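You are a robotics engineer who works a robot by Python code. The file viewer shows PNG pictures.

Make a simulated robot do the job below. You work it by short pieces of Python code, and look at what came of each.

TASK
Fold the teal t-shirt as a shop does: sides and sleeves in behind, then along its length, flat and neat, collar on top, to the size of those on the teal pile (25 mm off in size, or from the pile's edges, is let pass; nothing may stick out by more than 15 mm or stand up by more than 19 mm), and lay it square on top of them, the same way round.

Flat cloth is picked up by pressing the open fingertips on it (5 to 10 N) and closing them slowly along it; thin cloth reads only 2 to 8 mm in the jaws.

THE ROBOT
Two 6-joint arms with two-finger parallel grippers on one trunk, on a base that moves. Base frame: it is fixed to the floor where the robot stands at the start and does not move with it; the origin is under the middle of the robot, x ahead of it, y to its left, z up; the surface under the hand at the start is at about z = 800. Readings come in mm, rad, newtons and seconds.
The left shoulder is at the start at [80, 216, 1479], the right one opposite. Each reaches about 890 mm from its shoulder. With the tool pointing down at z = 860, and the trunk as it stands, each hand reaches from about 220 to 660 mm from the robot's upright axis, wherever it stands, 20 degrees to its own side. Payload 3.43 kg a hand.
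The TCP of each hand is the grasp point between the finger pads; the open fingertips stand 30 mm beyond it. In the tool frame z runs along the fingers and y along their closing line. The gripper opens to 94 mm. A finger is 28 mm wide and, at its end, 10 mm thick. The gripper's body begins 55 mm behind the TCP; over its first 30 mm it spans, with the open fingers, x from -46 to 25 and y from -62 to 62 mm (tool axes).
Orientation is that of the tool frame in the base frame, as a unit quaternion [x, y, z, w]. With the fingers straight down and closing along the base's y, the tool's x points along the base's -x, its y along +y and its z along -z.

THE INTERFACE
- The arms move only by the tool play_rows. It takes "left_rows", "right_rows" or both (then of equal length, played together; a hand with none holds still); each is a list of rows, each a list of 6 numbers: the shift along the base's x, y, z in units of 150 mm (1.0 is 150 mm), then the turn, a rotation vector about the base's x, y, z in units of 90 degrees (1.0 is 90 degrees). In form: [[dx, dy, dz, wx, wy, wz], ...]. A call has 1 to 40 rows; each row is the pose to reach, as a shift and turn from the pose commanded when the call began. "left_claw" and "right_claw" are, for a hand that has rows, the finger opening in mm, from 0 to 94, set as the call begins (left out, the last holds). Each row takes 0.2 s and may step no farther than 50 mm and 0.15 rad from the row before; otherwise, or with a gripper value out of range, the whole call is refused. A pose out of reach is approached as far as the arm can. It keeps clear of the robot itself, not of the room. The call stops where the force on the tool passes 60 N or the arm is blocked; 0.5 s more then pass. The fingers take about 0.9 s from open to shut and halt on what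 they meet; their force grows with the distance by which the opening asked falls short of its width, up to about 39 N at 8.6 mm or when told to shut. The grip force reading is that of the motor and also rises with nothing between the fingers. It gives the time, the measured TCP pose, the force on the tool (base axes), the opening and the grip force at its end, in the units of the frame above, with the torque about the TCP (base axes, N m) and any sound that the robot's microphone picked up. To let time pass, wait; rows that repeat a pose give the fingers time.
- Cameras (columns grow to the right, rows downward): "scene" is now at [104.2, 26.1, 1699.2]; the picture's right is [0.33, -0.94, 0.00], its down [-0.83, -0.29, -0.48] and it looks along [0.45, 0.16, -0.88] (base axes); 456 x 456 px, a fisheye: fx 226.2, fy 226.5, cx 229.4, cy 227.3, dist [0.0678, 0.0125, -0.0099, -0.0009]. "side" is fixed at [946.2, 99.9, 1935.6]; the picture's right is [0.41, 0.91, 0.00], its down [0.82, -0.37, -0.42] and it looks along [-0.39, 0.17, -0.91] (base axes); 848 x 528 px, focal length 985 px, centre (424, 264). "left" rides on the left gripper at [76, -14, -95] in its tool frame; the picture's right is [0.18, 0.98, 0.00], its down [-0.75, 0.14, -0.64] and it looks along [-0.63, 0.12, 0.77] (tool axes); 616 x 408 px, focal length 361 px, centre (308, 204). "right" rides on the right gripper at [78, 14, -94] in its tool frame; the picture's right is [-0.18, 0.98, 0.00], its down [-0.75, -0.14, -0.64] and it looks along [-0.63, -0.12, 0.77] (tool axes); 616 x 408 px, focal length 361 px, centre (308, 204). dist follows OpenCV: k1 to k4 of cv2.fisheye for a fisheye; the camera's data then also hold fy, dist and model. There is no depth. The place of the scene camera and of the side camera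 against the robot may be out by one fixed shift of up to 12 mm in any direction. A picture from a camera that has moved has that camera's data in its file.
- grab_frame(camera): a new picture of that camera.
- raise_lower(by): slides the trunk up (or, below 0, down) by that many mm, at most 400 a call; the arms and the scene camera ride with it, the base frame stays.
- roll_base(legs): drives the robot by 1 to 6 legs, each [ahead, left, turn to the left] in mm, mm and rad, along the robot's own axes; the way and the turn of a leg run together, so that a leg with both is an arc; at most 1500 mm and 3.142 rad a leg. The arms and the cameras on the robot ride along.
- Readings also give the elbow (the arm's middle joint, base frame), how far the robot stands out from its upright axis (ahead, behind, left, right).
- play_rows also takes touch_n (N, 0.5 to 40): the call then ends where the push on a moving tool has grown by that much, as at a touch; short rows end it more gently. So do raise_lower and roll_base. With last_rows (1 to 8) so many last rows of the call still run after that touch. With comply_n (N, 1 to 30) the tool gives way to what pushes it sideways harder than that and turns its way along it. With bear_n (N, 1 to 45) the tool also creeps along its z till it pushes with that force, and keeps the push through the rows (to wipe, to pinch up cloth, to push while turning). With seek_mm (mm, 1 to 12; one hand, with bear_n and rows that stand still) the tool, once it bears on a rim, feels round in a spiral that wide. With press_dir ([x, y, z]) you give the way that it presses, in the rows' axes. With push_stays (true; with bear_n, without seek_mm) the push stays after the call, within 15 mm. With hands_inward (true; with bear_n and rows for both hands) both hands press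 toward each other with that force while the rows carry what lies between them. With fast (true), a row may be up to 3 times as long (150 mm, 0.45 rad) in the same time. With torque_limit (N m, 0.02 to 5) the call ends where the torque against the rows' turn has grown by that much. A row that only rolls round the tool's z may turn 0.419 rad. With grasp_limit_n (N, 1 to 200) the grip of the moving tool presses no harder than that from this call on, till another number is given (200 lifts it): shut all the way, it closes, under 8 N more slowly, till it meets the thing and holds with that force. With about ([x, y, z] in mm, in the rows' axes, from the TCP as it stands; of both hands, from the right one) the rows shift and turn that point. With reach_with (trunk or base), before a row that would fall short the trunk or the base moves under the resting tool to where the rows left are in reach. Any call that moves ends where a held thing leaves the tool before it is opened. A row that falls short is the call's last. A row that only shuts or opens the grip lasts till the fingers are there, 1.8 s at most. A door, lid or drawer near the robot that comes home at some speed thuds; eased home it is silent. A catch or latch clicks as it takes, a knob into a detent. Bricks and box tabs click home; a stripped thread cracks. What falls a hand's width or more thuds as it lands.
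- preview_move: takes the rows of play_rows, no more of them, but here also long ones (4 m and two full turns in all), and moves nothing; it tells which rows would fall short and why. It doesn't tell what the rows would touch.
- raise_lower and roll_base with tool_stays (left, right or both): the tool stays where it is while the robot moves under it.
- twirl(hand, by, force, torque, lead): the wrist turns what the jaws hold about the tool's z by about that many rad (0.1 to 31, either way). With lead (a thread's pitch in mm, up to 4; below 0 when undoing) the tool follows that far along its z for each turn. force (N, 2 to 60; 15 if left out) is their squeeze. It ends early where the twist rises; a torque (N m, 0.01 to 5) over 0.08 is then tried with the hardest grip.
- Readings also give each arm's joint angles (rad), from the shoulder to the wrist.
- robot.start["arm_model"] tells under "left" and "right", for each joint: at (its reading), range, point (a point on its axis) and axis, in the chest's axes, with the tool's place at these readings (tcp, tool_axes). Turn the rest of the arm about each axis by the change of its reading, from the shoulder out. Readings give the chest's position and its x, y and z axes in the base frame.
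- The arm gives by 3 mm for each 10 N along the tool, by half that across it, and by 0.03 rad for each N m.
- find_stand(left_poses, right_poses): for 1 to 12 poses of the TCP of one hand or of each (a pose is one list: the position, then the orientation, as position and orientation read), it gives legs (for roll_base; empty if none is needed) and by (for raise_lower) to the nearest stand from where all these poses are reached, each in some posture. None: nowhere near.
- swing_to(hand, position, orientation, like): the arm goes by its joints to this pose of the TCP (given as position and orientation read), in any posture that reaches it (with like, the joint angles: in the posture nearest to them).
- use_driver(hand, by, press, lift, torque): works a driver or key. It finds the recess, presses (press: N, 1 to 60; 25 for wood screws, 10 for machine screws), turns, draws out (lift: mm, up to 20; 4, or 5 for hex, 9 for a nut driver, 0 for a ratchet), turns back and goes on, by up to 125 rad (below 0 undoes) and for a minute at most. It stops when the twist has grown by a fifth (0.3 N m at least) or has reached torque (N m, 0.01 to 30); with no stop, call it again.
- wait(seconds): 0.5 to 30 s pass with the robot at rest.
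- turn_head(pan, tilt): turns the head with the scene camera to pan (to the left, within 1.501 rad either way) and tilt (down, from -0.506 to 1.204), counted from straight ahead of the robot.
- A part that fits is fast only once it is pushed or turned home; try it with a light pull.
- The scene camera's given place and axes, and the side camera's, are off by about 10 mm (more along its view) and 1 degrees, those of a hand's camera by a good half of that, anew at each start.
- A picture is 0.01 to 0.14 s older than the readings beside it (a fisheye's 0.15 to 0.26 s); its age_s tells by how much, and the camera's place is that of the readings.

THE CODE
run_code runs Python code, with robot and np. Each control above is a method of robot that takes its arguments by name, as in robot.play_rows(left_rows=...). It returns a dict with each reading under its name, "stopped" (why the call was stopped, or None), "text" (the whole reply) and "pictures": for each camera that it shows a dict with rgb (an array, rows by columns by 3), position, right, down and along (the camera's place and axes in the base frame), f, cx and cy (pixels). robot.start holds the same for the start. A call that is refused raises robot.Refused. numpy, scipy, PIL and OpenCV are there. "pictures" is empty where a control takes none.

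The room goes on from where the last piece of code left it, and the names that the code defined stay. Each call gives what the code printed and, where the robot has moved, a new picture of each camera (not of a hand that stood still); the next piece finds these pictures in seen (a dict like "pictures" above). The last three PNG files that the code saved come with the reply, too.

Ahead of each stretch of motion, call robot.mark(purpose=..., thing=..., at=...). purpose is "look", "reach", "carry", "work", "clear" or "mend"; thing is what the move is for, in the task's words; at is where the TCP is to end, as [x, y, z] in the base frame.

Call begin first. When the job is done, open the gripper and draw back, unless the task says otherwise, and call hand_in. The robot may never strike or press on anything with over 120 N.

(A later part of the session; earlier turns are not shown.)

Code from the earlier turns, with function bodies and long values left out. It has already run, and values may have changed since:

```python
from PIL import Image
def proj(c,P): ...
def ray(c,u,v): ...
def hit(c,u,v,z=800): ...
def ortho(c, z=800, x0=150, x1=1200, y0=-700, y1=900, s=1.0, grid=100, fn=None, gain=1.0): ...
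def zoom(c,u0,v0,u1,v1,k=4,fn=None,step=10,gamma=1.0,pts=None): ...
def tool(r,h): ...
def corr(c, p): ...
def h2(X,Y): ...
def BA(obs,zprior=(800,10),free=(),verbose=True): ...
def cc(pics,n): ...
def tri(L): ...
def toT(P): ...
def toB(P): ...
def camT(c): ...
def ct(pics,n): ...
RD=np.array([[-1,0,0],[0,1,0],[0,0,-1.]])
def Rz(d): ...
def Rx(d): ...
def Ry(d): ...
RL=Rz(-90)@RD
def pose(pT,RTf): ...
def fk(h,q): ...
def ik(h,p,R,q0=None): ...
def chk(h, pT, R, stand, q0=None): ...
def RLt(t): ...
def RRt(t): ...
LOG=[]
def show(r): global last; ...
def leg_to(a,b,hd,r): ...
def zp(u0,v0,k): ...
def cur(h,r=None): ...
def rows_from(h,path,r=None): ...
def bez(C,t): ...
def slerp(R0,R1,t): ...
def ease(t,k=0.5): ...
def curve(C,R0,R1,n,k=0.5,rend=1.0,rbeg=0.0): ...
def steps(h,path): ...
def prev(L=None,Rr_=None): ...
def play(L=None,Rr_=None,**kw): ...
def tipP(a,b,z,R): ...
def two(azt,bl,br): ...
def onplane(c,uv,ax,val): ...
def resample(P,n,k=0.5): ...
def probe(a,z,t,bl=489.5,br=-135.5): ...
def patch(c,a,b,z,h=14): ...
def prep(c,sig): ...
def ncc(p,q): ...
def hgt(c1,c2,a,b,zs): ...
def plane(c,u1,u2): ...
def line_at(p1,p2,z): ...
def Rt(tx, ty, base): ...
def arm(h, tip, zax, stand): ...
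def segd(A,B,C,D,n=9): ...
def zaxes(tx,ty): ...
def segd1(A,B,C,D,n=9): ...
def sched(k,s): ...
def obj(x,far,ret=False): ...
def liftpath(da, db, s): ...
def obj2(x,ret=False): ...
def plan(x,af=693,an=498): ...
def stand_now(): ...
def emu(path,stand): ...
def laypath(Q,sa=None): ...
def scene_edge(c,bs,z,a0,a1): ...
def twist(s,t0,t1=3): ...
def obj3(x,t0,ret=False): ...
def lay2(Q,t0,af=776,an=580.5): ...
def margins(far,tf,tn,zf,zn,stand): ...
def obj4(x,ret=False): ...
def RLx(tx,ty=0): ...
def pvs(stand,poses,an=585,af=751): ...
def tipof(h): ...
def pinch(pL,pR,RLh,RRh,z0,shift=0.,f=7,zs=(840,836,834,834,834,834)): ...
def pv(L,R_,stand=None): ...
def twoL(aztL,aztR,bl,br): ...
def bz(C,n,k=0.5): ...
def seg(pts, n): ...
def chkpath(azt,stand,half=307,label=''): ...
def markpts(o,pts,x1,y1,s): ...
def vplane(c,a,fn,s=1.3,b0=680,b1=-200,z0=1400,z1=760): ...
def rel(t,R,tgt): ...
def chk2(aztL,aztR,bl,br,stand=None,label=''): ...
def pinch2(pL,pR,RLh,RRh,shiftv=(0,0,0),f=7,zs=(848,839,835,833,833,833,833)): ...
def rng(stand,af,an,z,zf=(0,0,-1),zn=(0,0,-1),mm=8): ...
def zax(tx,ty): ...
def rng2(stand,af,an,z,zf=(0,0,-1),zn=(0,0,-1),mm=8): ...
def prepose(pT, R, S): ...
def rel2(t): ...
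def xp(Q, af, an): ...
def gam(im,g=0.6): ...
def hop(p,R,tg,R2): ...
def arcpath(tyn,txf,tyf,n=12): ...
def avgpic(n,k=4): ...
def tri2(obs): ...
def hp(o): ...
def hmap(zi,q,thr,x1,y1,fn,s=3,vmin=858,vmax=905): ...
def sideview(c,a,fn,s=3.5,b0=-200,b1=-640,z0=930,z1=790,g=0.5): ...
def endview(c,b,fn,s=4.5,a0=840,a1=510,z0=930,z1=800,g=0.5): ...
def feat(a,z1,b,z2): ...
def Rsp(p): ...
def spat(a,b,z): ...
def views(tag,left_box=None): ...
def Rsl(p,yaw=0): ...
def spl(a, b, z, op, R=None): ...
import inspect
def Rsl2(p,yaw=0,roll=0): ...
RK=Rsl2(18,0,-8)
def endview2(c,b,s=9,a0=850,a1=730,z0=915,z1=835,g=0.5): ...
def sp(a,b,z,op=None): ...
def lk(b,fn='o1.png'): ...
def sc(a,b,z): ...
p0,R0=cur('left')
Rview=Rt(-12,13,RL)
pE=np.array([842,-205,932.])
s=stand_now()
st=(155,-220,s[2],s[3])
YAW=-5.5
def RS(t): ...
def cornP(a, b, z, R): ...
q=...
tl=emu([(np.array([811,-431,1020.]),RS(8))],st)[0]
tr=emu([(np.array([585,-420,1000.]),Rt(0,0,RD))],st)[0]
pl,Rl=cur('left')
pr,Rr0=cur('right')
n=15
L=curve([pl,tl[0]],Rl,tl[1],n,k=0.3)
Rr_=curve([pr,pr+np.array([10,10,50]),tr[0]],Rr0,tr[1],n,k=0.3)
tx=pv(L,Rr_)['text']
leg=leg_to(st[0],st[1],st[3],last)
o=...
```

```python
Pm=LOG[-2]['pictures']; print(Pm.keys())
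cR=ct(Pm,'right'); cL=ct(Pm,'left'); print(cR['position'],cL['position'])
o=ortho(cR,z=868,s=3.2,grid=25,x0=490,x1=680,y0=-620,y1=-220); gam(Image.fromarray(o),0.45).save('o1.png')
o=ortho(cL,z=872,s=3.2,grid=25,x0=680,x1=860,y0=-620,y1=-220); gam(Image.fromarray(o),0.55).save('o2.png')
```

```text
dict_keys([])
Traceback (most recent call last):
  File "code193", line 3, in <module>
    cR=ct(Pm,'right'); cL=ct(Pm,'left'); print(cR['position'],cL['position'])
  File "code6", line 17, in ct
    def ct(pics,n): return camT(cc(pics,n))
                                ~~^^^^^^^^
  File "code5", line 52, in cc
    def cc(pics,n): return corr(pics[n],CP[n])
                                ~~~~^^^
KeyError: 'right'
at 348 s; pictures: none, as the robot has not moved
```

```python
R1=RS(3); Rpin=Rt(0,45,RD)
pl,Rl=cur('left'); pr,Rr0=cur('right')
pPin=tipP(622,-430,878.5,Rpin)[0]
Rr_=curve([pr,pPin+np.array([0,0,60]),pPin+np.array([0,0,30]),pPin],Rr0,Rpin,9,k=0.3,rend=0.7)
c0=cornP(814,-437,880,R1)[0]
L=curve([pl,c0+np.array([2,0,50]),c0],Rl,R1,9,k=0.3,rend=0.7)
S=[cornP(a,-437+(812-a)*0.095,z,R1) for a,z in [(812,873),(809,868),(806,865.5),(802,865),(798,865),(794,865)]]
L+=S; Rr_+=[Rr_[-1]]*len(S)
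print(steps('left',L),steps('right',Rr_)); tx=robot.preview_move(left_rows=rows_from('left',L),right_rows=rows_from('right',Rr_))['text']; print(tx[:300])
print([(p+30*R[:,2]+14*R[:,0]).round(0).tolist() for p,R in Rr_[4:9]])
if tx.startswith('every row') and steps('right',Rr_)[1]<0.15:
    robot.mark(purpose='work',thing="teal t-shirt's hem edge (roll it in)",at=[float(x) for x in toB(L[-1][0])])
    r=play(L,Rr_)
    Pl=avgpic('left',6); M3=ct(Pl,'left'); print(M3['position'])
    o=ortho(M3,z=870,s=4,grid=25,x0=720,x1=860,y0=-580,y1=-280); gam(Image.fromarray(o),0.5).save('o1.png')
```

```text
[14.225  0.014] [13.247  0.125]
every row is in reach
[[606.0, -429.0, 907.0], [610.0, -430.0, 897.0], [612.0, -430.0, 886.0], [612.0, -430.0, 877.0], [612.0, -430.0, 869.0]]
t 351.9 stopped None
left T [ 805.9 -435.9  895.9] zax [ 0.06 -0.01 -1.  ] F [1.5 1.2 0.7] gap 94.0 grip 0.0 q [0.171, 0.52, 0.0, 1.063, -0.026, -1.532, 0.531]
right T [ 600.4 -428.9  901.6] zax [ 0.71 -0.   -0.71] F [-1.4 -0.5  1.9] gap 60.0 grip 0.2 q [-0.792, 0.12, 0.0, 1.477, 0.0, -0.808, 0.003]
base T [ 152.2 -218.1] head -45.18 chest z 1430.1
[ 724.528 -445.358  988.275]
at 352 s; pictures: scene, right, left, side, o1.png
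```

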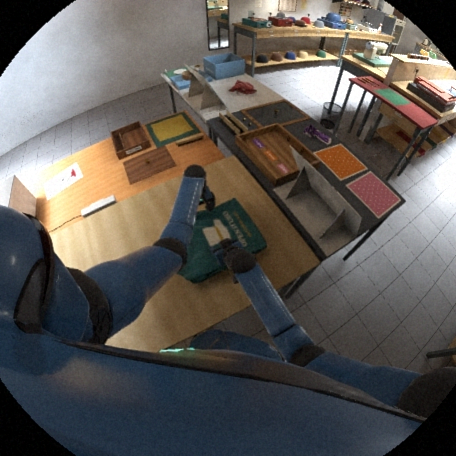

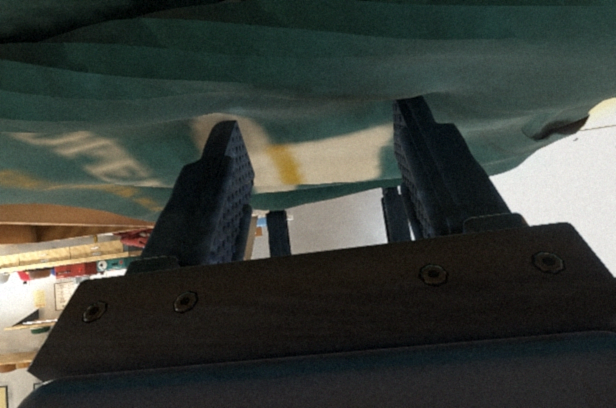

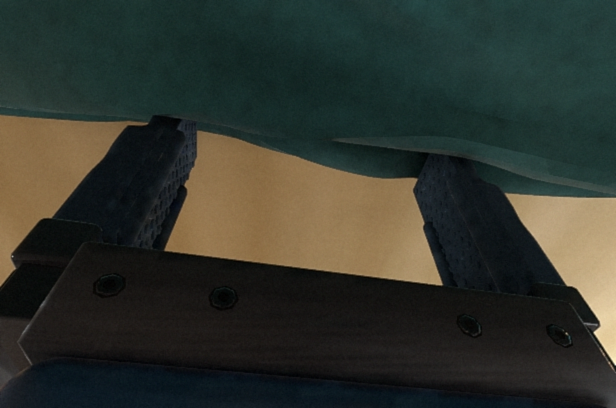

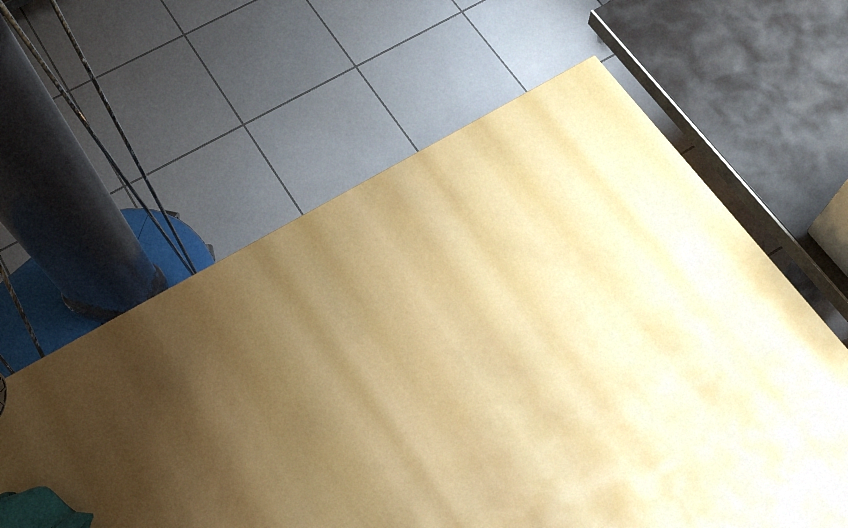

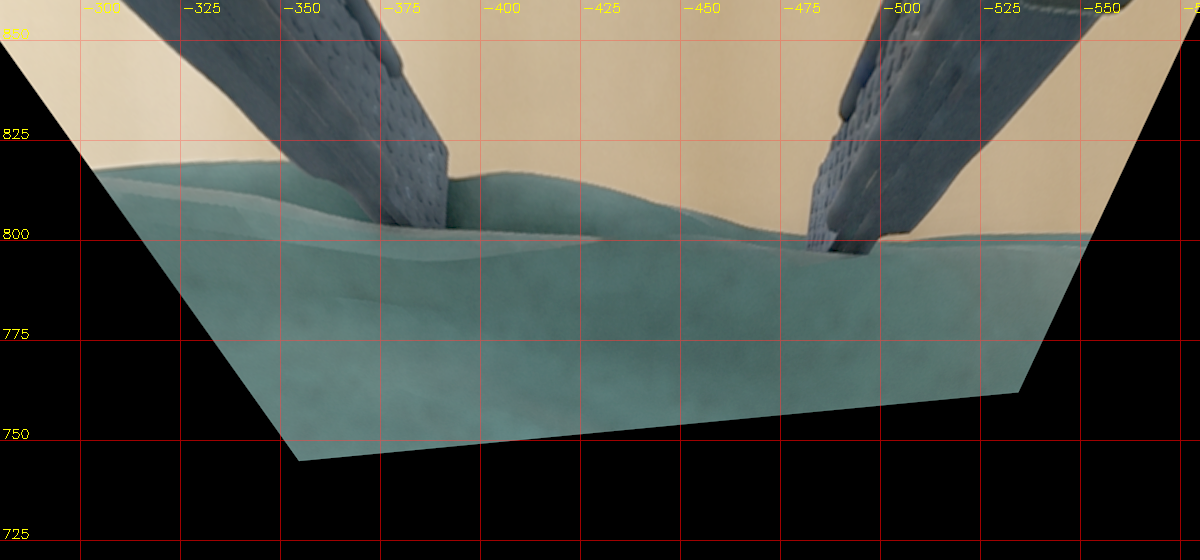

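```python
R2=RS(18)
pl,Rl=cur('left')
L=[(pl+np.array([0.5,0,5]),R1),(pl+np.array([2,0,14]),R1),(pl+np.array([2,0,26]),slerp(R1,R2,0.15))]
for (a,z,t) in [(787,898,0.4),(775,900,0.7),(765,896,0.95),(761,886,1),(762,877,1),(765,873.5,1),(770,873,1),(775,873,1),(780,873,1),(784,873.5,1)]:
    L.append(cornP(a,-440,z,slerp(R1,R2,t)))
print(steps('left',L)); tx=robot.preview_move(left_rows=rows_from('left',L))['text']; print(tx[:300])
print('cam min',min((p+R@np.array([76,-14,-95]))[0] for p,R in L), 'right body top',cur('right')[0]+cur('right')[1]@np.array([-46,0,-55]))
if tx.startswith('every row'):
    robot.mark(purpose='work',thing="teal t-shirt's top layer (smooth it outward)",at=[float(x) for x in toB(L[-1][0])])
    r=play(L,None)
    Pl=avgpic('left',6); M4=ct(Pl,'left'); print(M4['position'])
    o=ortho(M4,z=878,s=4,grid=25,x0=720,x1=860,y0=-580,y1=-280); gam(Image.fromarray(o),0.5).save('o1.png')
    gam(Image.fromarray(avgpic('right',4)['right']['rgb']),0.5).rotate(180).crop((0,170,616,408)).resize((1232,476),Image.LANCZOS).save('o2.png')
```

```text
[15.721  0.079]
every row is in reach
cam min 661.5681502183481 right body top [ 593.871 -429.073  972.999]
t 358.9 stopped None
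left T [ 786.9 -440.6  906.4] zax [ 0.3  -0.03 -0.95] F [-0.6 -0.7  0.1] gap 94.0 grip 0.1 q [0.086, 0.339, 0.0, 1.351, -0.176, -1.433, 0.609]
right T [ 600.4 -429.   901.7] zax [ 0.71 -0.   -0.71] F [-1.1 -0.5  1.9] gap 60.0 grip 0.1 q [-0.792, 0.12, 0.0, 1.477, 0.0, -0.808, 0.003]
base T [ 152.2 -218.1] head -45.18 chest z 1430.1
[ 685.131 -447.318  975.437]
at 359 s; pictures: scene, left, side, o1.png, o2.png
```

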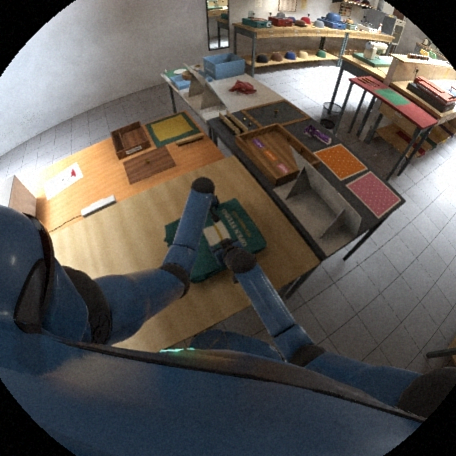

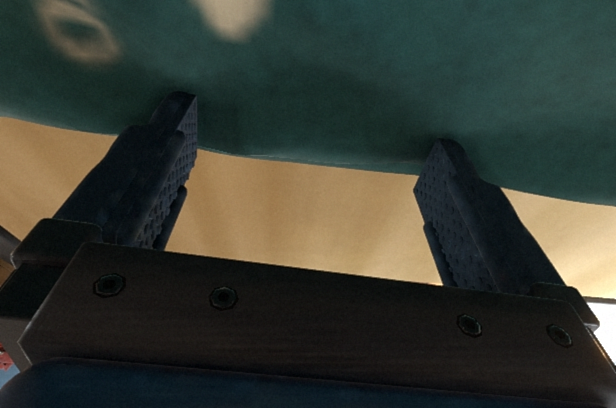

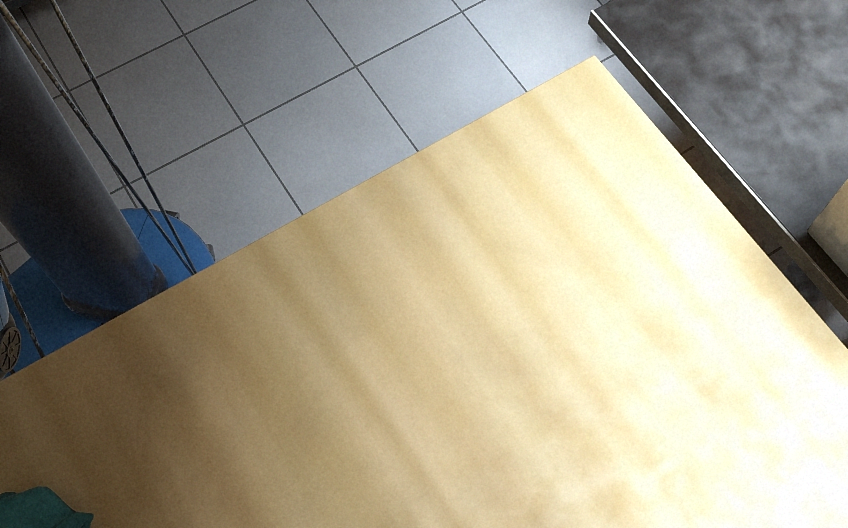

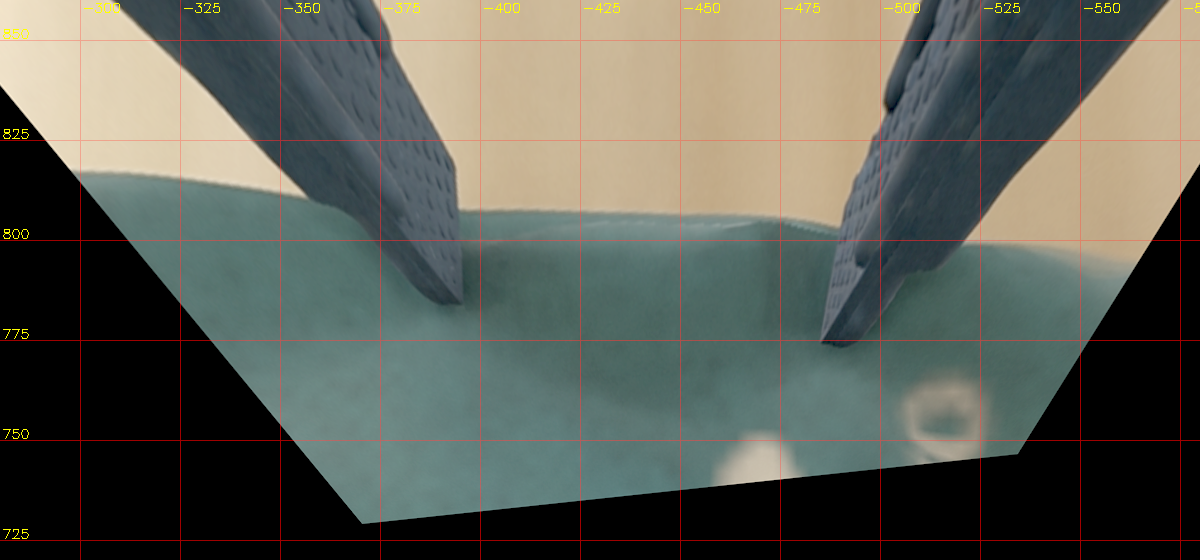

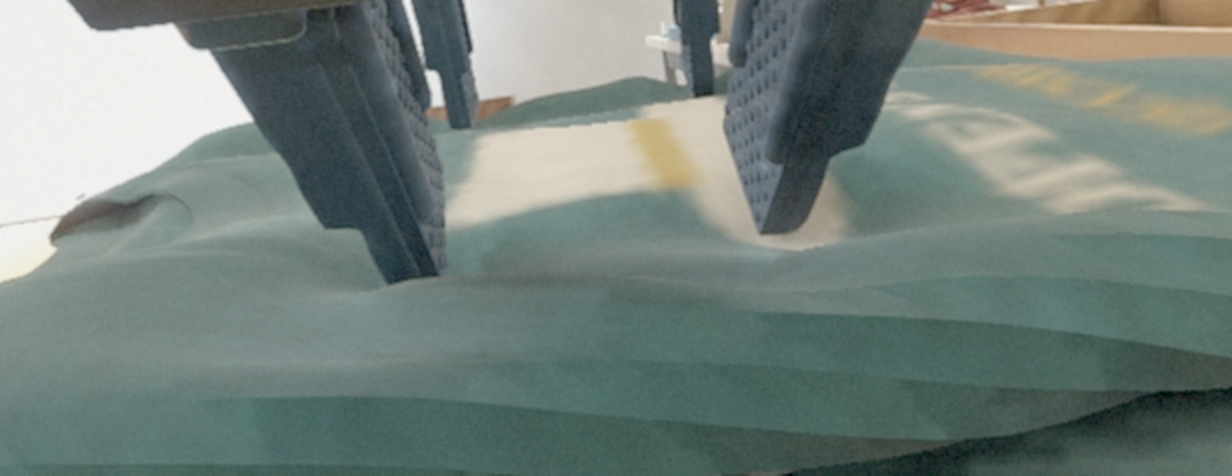

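```python
pl,Rl=cur('left'); pr,Rr0=cur('right')
Rview=Rt(-14,13,RL); pE=np.array([842,-215,1060.])
n=15
L=[(bez([pl,pl+np.array([0,0,90]),pE+np.array([0,-60,0]),pE],ease(i/n,0.3)),slerp(Rl,Rview,min(1,max(0,(i-2)/(n-2))))) for i in range(1,n+1)]
Rr_=curve([pr,pr+np.array([0,0,70]),np.array([535,-385,1000.])],Rr0,Rt(0,2,RD),n,k=0.3,rbeg=0.2)
print(steps('left',L),steps('right',Rr_)); tx=robot.preview_move(left_rows=rows_from('left',L),right_rows=rows_from('right',Rr_))['text']; print(tx[:400])
print([(p+30*R[:,2]+14*R[:,0]).round(0).tolist() for p,R in Rr_[:5]],[(p+30*R[:,2]+14*R[:,0]).round(0).tolist() for p,R in L[:5]])
if tx.startswith('every row') and steps('left',L)[1]<0.15:
    robot.mark(purpose='clear',thing='teal t-shirt',at=[float(x) for x in toB(pE)])
    r=play(L,Rr_,right_claw=94)
    Pl=avgpic('left',6); Pr=avgpic('right',8); Ps=avgpic('scene',8)
    M5=dict(left=ct(Pl,'left'),right=ct(Pr,'right'),scene=ct(Ps,'scene')); print(M5['left']['position'],M5['right']['position'])
    o=ortho(M5['left'],z=874,s=3.2,grid=25,x0=660,x1=850,y0=-620,y1=-220); gam(Image.fromarray(o),0.55).save('o1.png')
    o=ortho(M5['right'],z=868,s=3.2,grid=25,x0=490,x1=680,y0=-620,y1=-220); gam(Image.fromarray(o),0.45).save('o2.png')
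```

```text
[26.451  0.109] [10.004  0.063]
every row is in reach
[[612.0, -429.0, 878.0], [611.0, -429.0, 885.0], [610.0, -428.0, 893.0], [606.0, -426.0, 901.0], [602.0, -425.0, 909.0]] [[783.0, -439.0, 887.0], [785.0, -435.0, 902.0], [788.0, -426.0, 917.0], [792.0, -414.0, 933.0], [797.0, -398.0, 949.0]]
t 367.0 stopped None
left T [ 842.4 -214.8 1059.5] zax [ 0.23 -0.23 -0.95] F [1.  0.3 0.7] gap 94.0 grip 0.2 q [0.698, 0.333, 0.0, 1.854, 0.225, -1.923, -1.34]
right T [ 534.4 -385.5  998.3] zax [ 0.03  0.   -1.  ] F [-0.3 -0.5  0.2] gap 94.0 grip 0.0 q [-0.883, 0.377, 0.0, 1.616, 0.0, -1.958, 0.086]
base T [ 152.2 -218.2] head -45.18 chest z 1430.1
[ 803.792 -119.002 1128.93 ] [ 458.042 -376.652 1095.68 ]
at 367 s; pictures: scene, right, left, side, o1.png, o2.png
```

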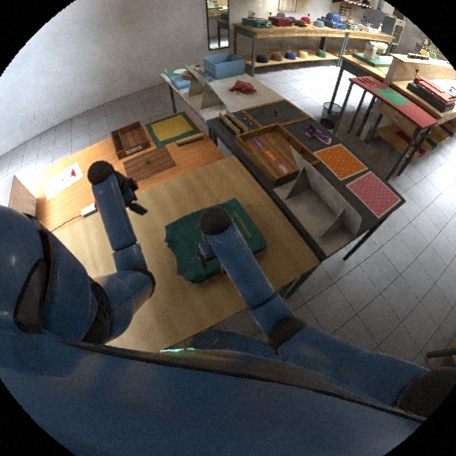

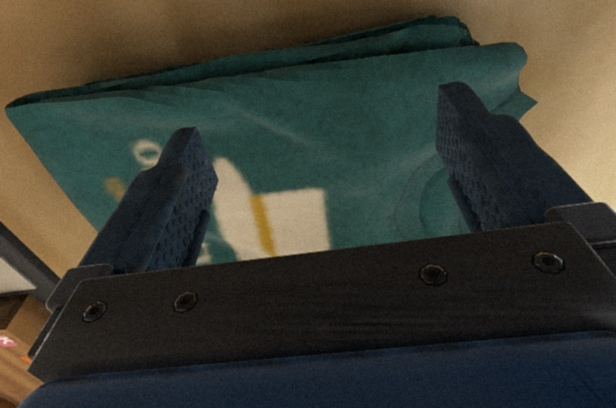

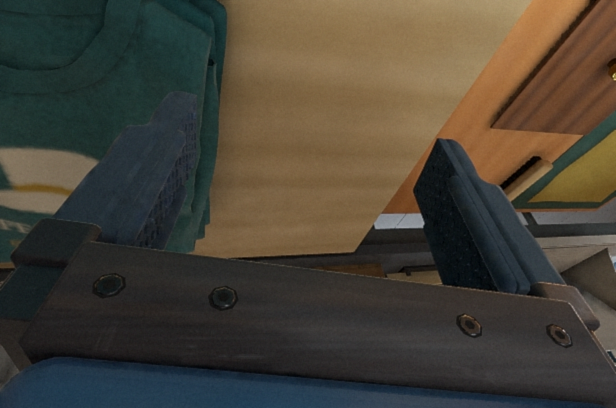

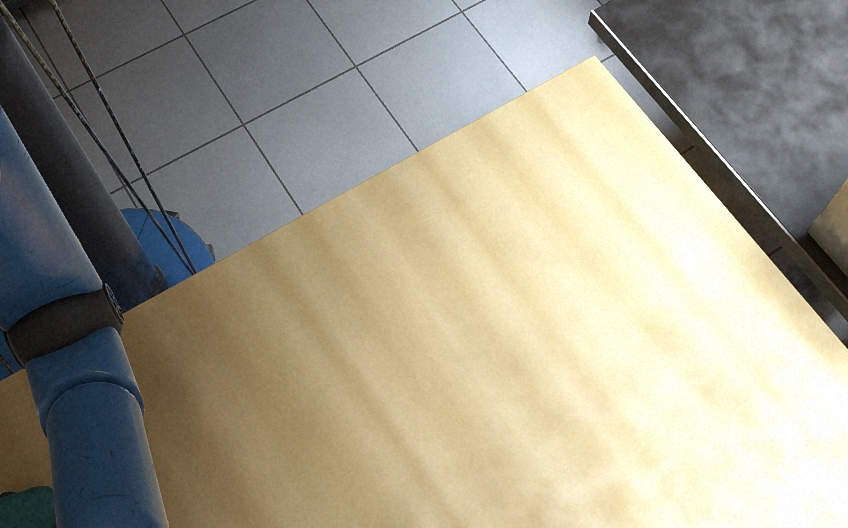

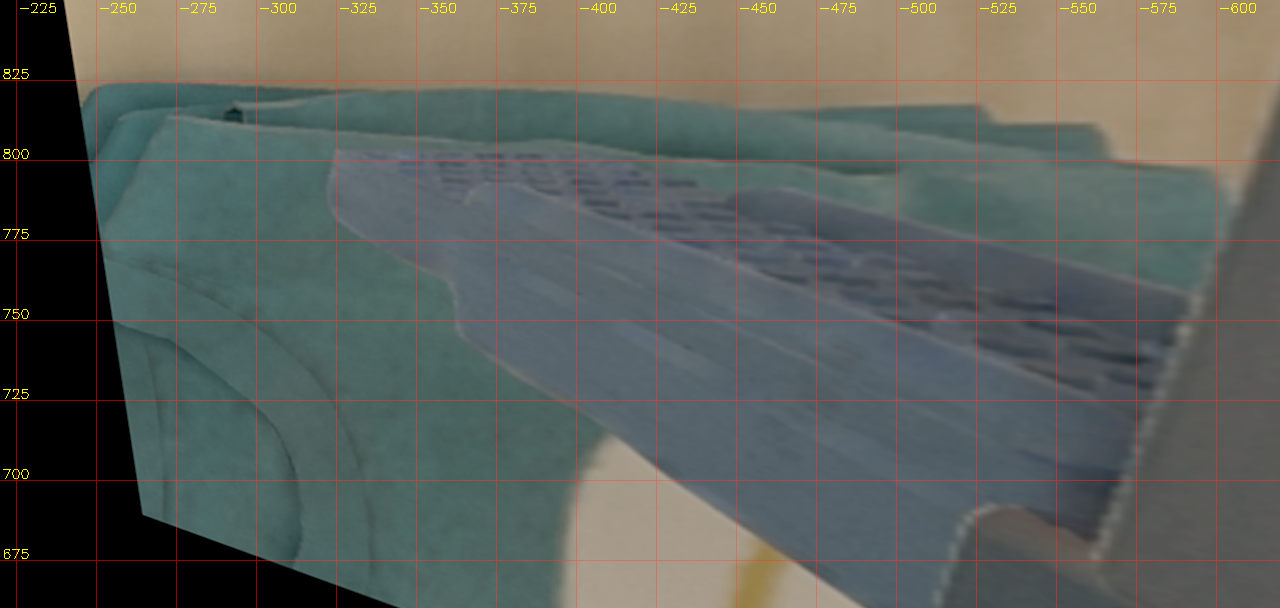

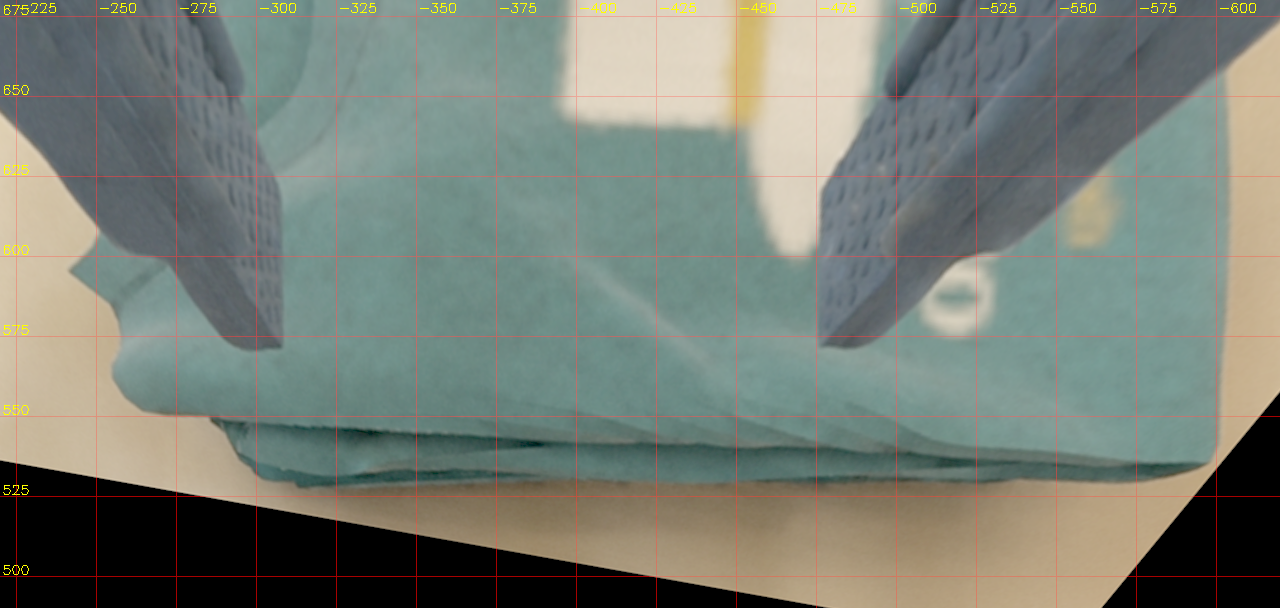

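```python
YAW=-4.0
R3=RS(-4); pl,Rl=cur('left'); pr,Rr0=cur('right')
pH=cornP(815,-407,905,R3)[0]
s=stand_now()
for p in (pH,cornP(816,-407,864,R3)[0]):
    q,e,mg,P=chk('left',p,R3,s,[0.2,0.7,0,0.8,0,-1.5,0.5]); print(q.round(2),e,mg.min())
n=14
L=[(bez([pl,pl+np.array([0,-110,-10]),pH+np.array([0,20,70]),pH],ease(i/n,0.3)),slerp(Rl,R3,min(1,i/(n-1.5)))) for i in range(1,n+1)]
pPin=tipP(622,-410,878.5,Rpin)[0]
Rr_=curve([pr,pPin+np.array([0,0,70]),pPin+np.array([0,0,30]),pPin],Rr0,Rpin,n,k=0.3,rend=0.65)
print(steps('left',L),steps('right',Rr_)); tx=robot.preview_move(left_rows=rows_from('left',L),right_rows=rows_from('right',Rr_))['text']; print(tx[:400])
if tx.startswith('every row') and steps('left',L)[1]<0.15:
    robot.mark(purpose='reach',thing="teal t-shirt's hem edge",at=[float(x) for x in toB(pH)])
    r=play(L,Rr_,left_claw=80,right_claw=60)
    M6=ct(avgpic('left',6),'left'); print(M6['position'])
    o6=ortho(M6,z=870,s=4,grid=25,x0=770,x1=850,y0=-560,y1=-270); gam(Image.fromarray(o6),0.5).save('o1.png')
```

```text
[ 0.25  0.63  0.    1.    0.03 -1.69  0.47] 2.6445610953087204e-13 0.3199198649566386
[ 0.25  0.65  0.    0.82  0.03 -1.54  0.46] 4.687825904805159e-13 0.47103321927105224
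[20.652  0.122] [12.418  0.083]
every row is in reach
t 370.3 stopped None
left T [ 829.4 -408.1  934.5] zax [-0.07  0.   -1.  ] F [-1.   1.1  2. ] gap 80.0 grip 0.1 q [0.258, 0.609, 0.0, 1.03, 0.03, -1.698, 0.466]
right T [ 601.3 -409.4  901.6] zax [ 0.71 -0.01 -0.71] F [-2.   0.4  1.2] gap 60.0 grip 0.1 q [-0.843, 0.126, 0.0, 1.471, -0.056, -0.813, 0.075]
base T [ 152.1 -218.1] head -45.18 chest z 1430.2
[ 760.127 -420.343 1036.   ]
at 370 s; pictures: scene, right, left, side, o1.png
```

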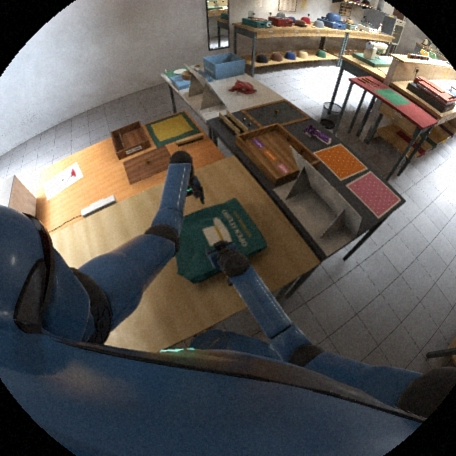

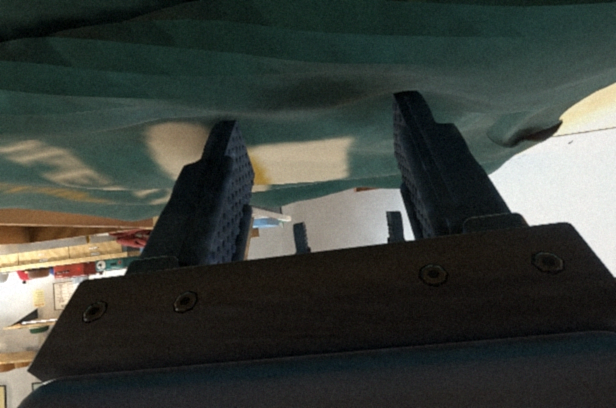

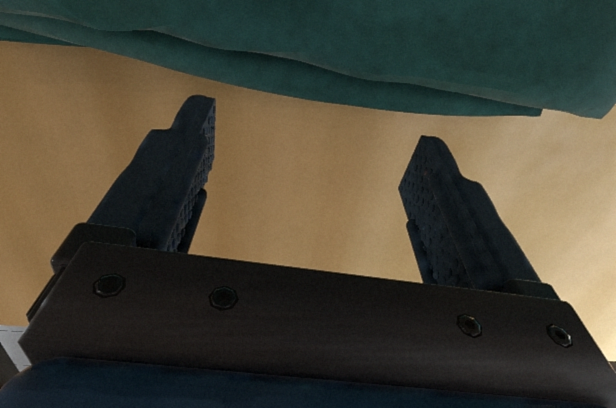

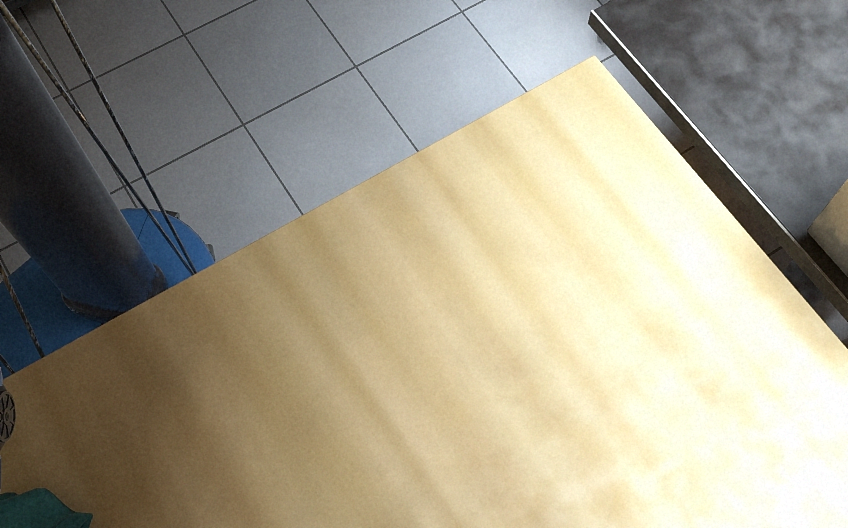

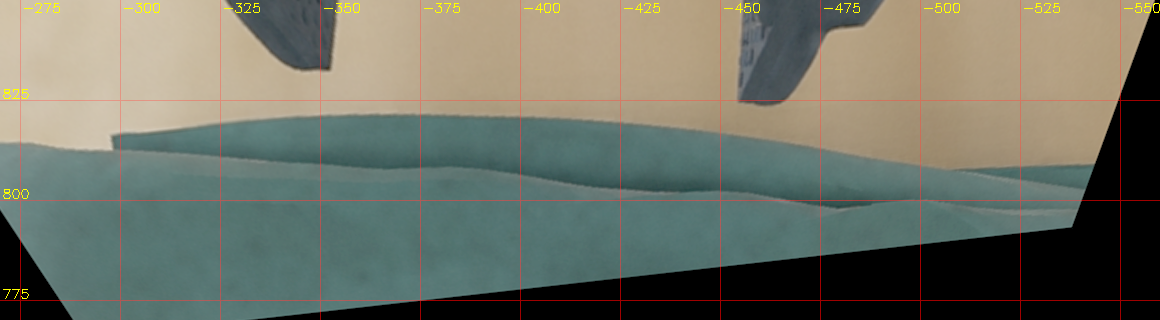

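```python
S=[cornP(a,-407,z,R3) for a,z in [(816.5,890),(816.5,878),(815,872),(812,867),(808.5,864),(804.5,863.3),(800.5,863.3),(797,863.5)]]
robot.mark(purpose='work',thing="teal t-shirt's hem edge (roll it in)",at=[float(x) for x in toB(S[-1][0])])
r=play(S,None)
M7=ct(avgpic('left',4),'left')
o7=ortho(M7,z=870,s=4,grid=25,x0=770,x1=850,y0=-560,y1=-270)
gam(Image.fromarray(np.vstack([o6,o7])),0.5).save('o1.png')
```

```text
t 372.1 stopped None
left T [ 812.7 -408.2  892.5] zax [-0.06  0.   -1.  ] F [ 1.5 -0.3  0.4] gap 80.0 grip 0.1 q [0.243, 0.567, 0.0, 0.969, 0.03, -1.595, 0.478]
right T [ 601.4 -409.4  901.6] zax [ 0.71 -0.01 -0.71] F [-2.2  0.4  1.3] gap 60.0 grip 0.0 q [-0.843, 0.126, 0.0, 1.471, -0.056, -0.813, 0.075]
base T [ 152.2 -218.1] head -45.18 chest z 1430.1
at 372 s; pictures: scene, left, side, o1.png
```

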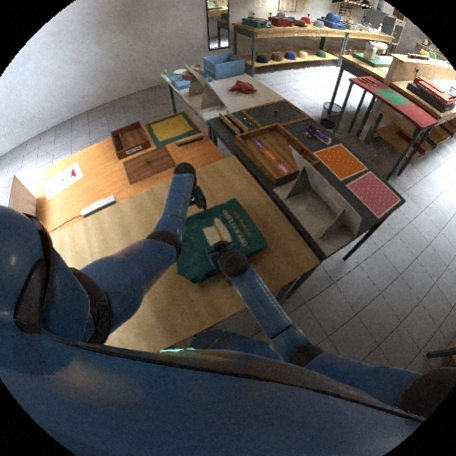

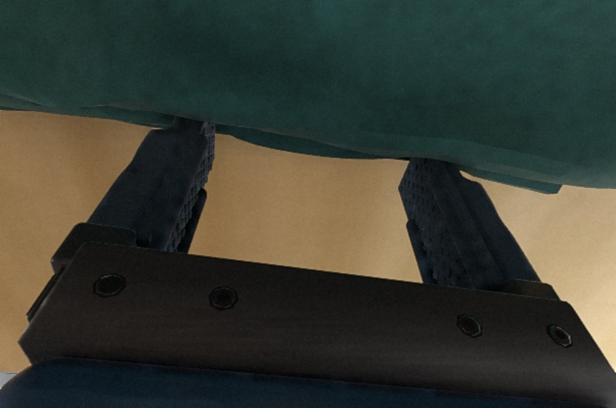

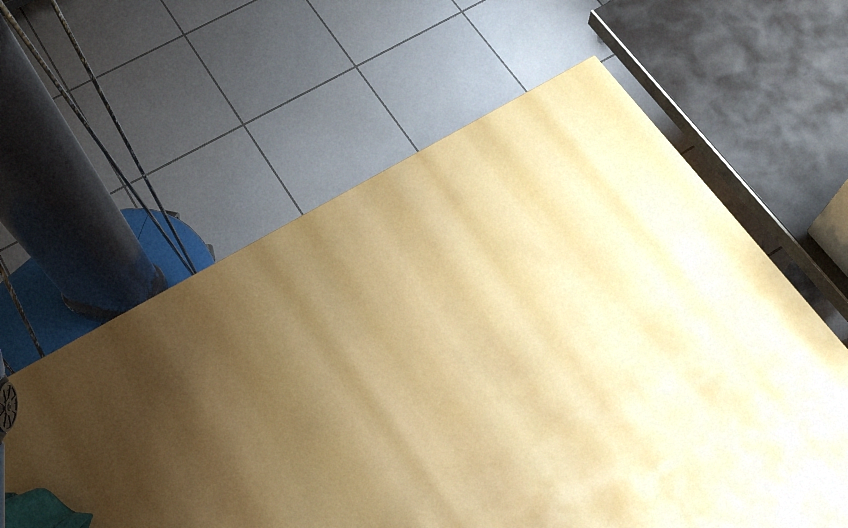

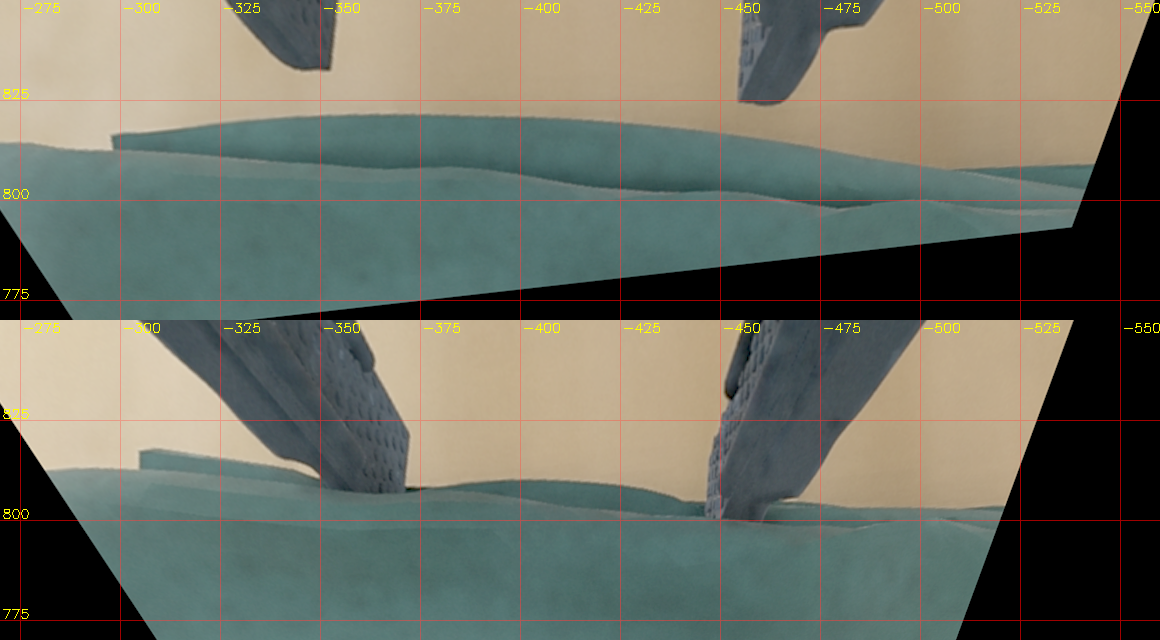

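```python
S=[cornP(a,-407,z,R3) for a,z in [(796,866),(796,870),(797,876),(801,885),(808,896),(815,905)]]
robot.mark(purpose='clear',thing='teal t-shirt',at=[float(x) for x in toB(S[-1][0])])
r=play(S,None)
M8=ct(avgpic('left',6),'left')
o8=ortho(M8,z=870,s=4,grid=25,x0=770,x1=850,y0=-560,y1=-270)
gam(Image.fromarray(np.vstack([o6,o8])),0.5).save('o1.png')
```

```text
t 373.7 stopped None
left T [ 829.5 -407.7  933.4] zax [-0.07  0.01 -1.  ] F [-0.4  1.4  0.3] gap 80.0 grip 0.0 q [0.26, 0.614, 0.0, 1.018, 0.031, -1.7, 0.473]
right T [ 601.6 -409.5  901.5] zax [ 0.71 -0.01 -0.71] F [-2.3  0.5  1.4] gap 60.0 grip 0.0 q [-0.843, 0.126, 0.0, 1.471, -0.056, -0.813, 0.075]
base T [ 152.2 -218.1] head -45.18 chest z 1430.1
at 374 s; pictures: scene, left, side, o1.png
```

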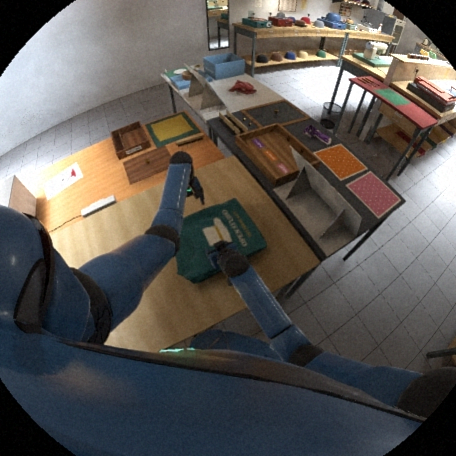

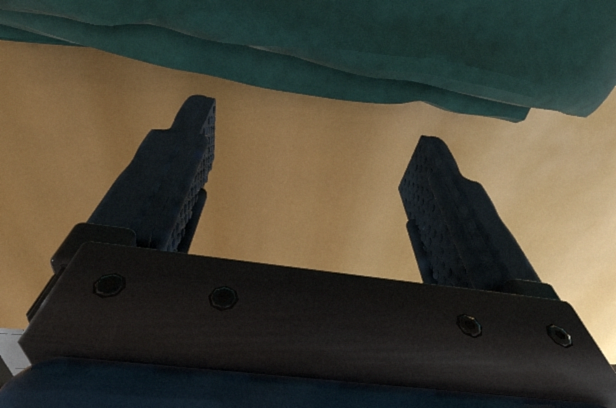

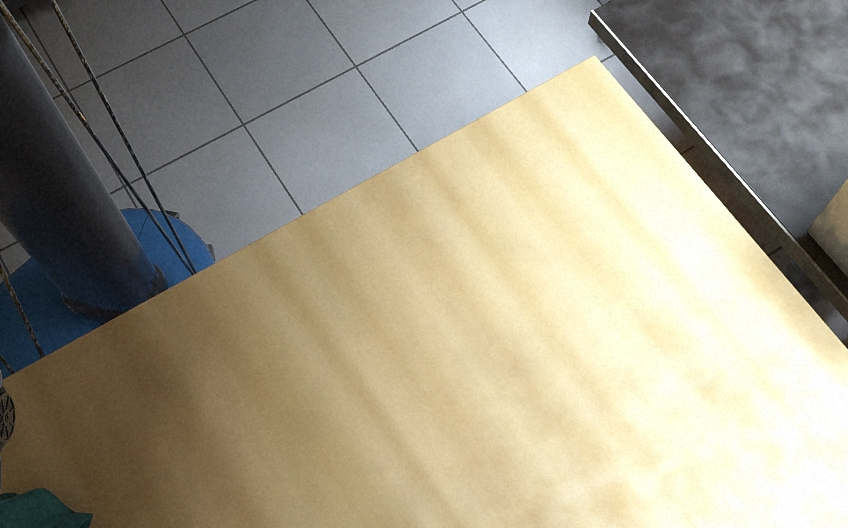

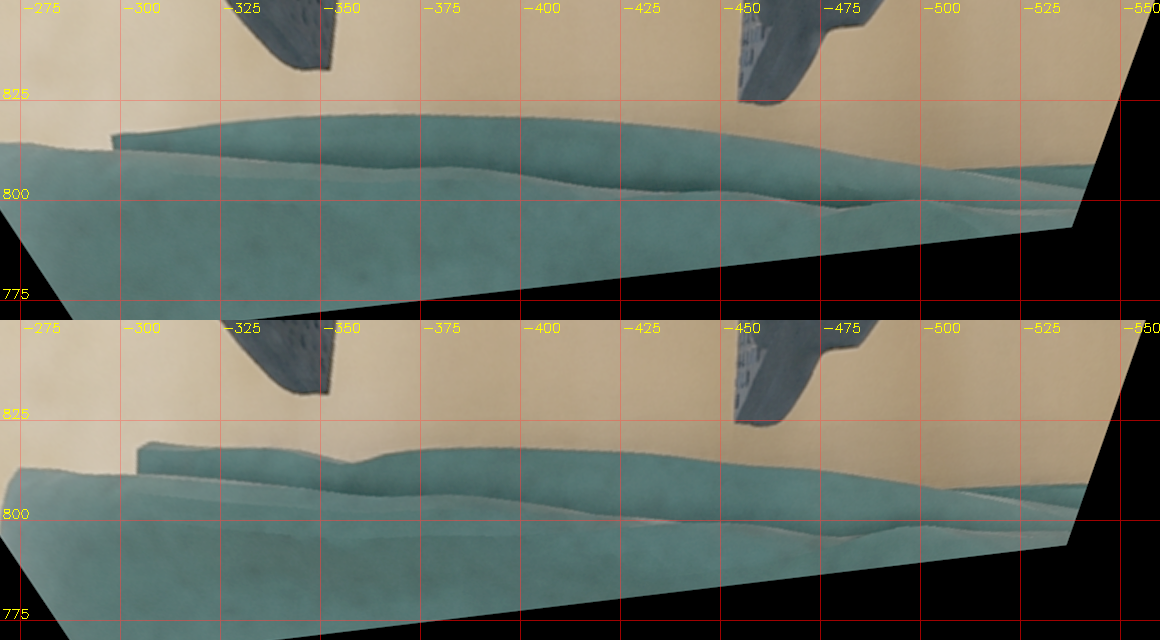

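```python
RQ=Rz(-5)@Rt(0,-10,RL)
def outP(a,b,z,op,R=RQ):   # pose from the pad edge of the outer (far) fingertip
    y=R[:,1]*np.sign(R[0,1]); return (np.array([a,b,z],float)-y*op/2-30*R[:,2],R)
pQ=outP(811,-452,900,46)[0]; print(pQ.round(1),RQ.round(2))
s=stand_now()
for p in (pQ,outP(811,-452,865,46)[0],outP(807,-452,865,26)[0]):
    q,e,mg,P=chk('left',p,RQ,s,[0.2,0.7,0,0.8,0,-1.5,-1]); print(q.round(2),round(e,2),mg.min().round(2))
pl,Rl=cur('left'); pr,Rr0=cur('right'); n=12
L=curve([pl,(pl+pQ)/2+np.array([0,0,25]),pQ],Rl,RQ,n,k=0.3)
Rr_=curve([pr,pr+np.array([0,0,70]),np.array([535,-400,1000.])],Rr0,Rt(0,2,RD),n,k=0.3,rbeg=0.15)
print(steps('left',L),steps('right',Rr_)); tx=robot.preview_move(left_rows=rows_from('left',L),right_rows=rows_from('right',Rr_))['text']; print(tx[:400])
if tx.startswith('every row') and steps('left',L)[1]<0.15:
    robot.mark(purpose='reach',thing="teal t-shirt's far edge",at=[float(x) for x in toB(pQ)])
    r=play(L,Rr_,left_claw=46,right_claw=94)
    M9=dict(left=ct(avgpic('left',6),'left'),right=ct(avgpic('right',8),'right')); print(M9['left']['position'],M9['right']['position'])
    o9=ortho(M9['left'],z=874,s=4,grid=25,x0=720,x1=850,y0=-610,y1=-360); gam(Image.fromarray(o9),0.5).save('o1.png')
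    n9=ortho(M9['right'],z=868,s=3.2,grid=25,x0=510,x1=610,y0=-620,y1=-220); gam(Image.fromarray(n9),0.45).save('o2.png')
```

```text
[ 793.6 -450.5  933.5] [[ 0.09  0.98 -0.17]
 [ 1.   -0.09  0.02]
 [ 0.   -0.17 -0.98]]
[ 0.17  0.67  0.    0.9   0.09 -1.73 -1.04] 0.0 0.28
[ 0.17  0.7   0.    0.74  0.09 -1.59 -1.05] 0.0 0.41
[ 0.18  0.74  0.    0.67  0.09 -1.56 -1.05] 0.0 0.45
[5.406 0.133] [11.444  0.074]
every row is in reach
t 376.7 stopped None
left T [ 794.1 -450.6  934. ] zax [-0.17  0.01 -0.98] F [1.3 0.6 1.1] gap 46.0 grip 0.2 q [0.18, 0.658, 0.0, 0.935, 0.091, -1.742, -1.04]
right T [ 534.7 -400.4  998.7] zax [ 0.03  0.   -1.  ] F [-0.9  0.1 -0.1] gap 94.0 grip 0.0 q [-0.85, 0.375, 0.0, 1.621, 0.0, -1.962, 0.054]
base T [ 152.2 -218.1] head -45.18 chest z 1430.1
[ 800.808 -373.815 1032.198] [ 458.396 -391.445 1096.373]
at 377 s; pictures: scene, right, left, side, o1.png, o2.png
```

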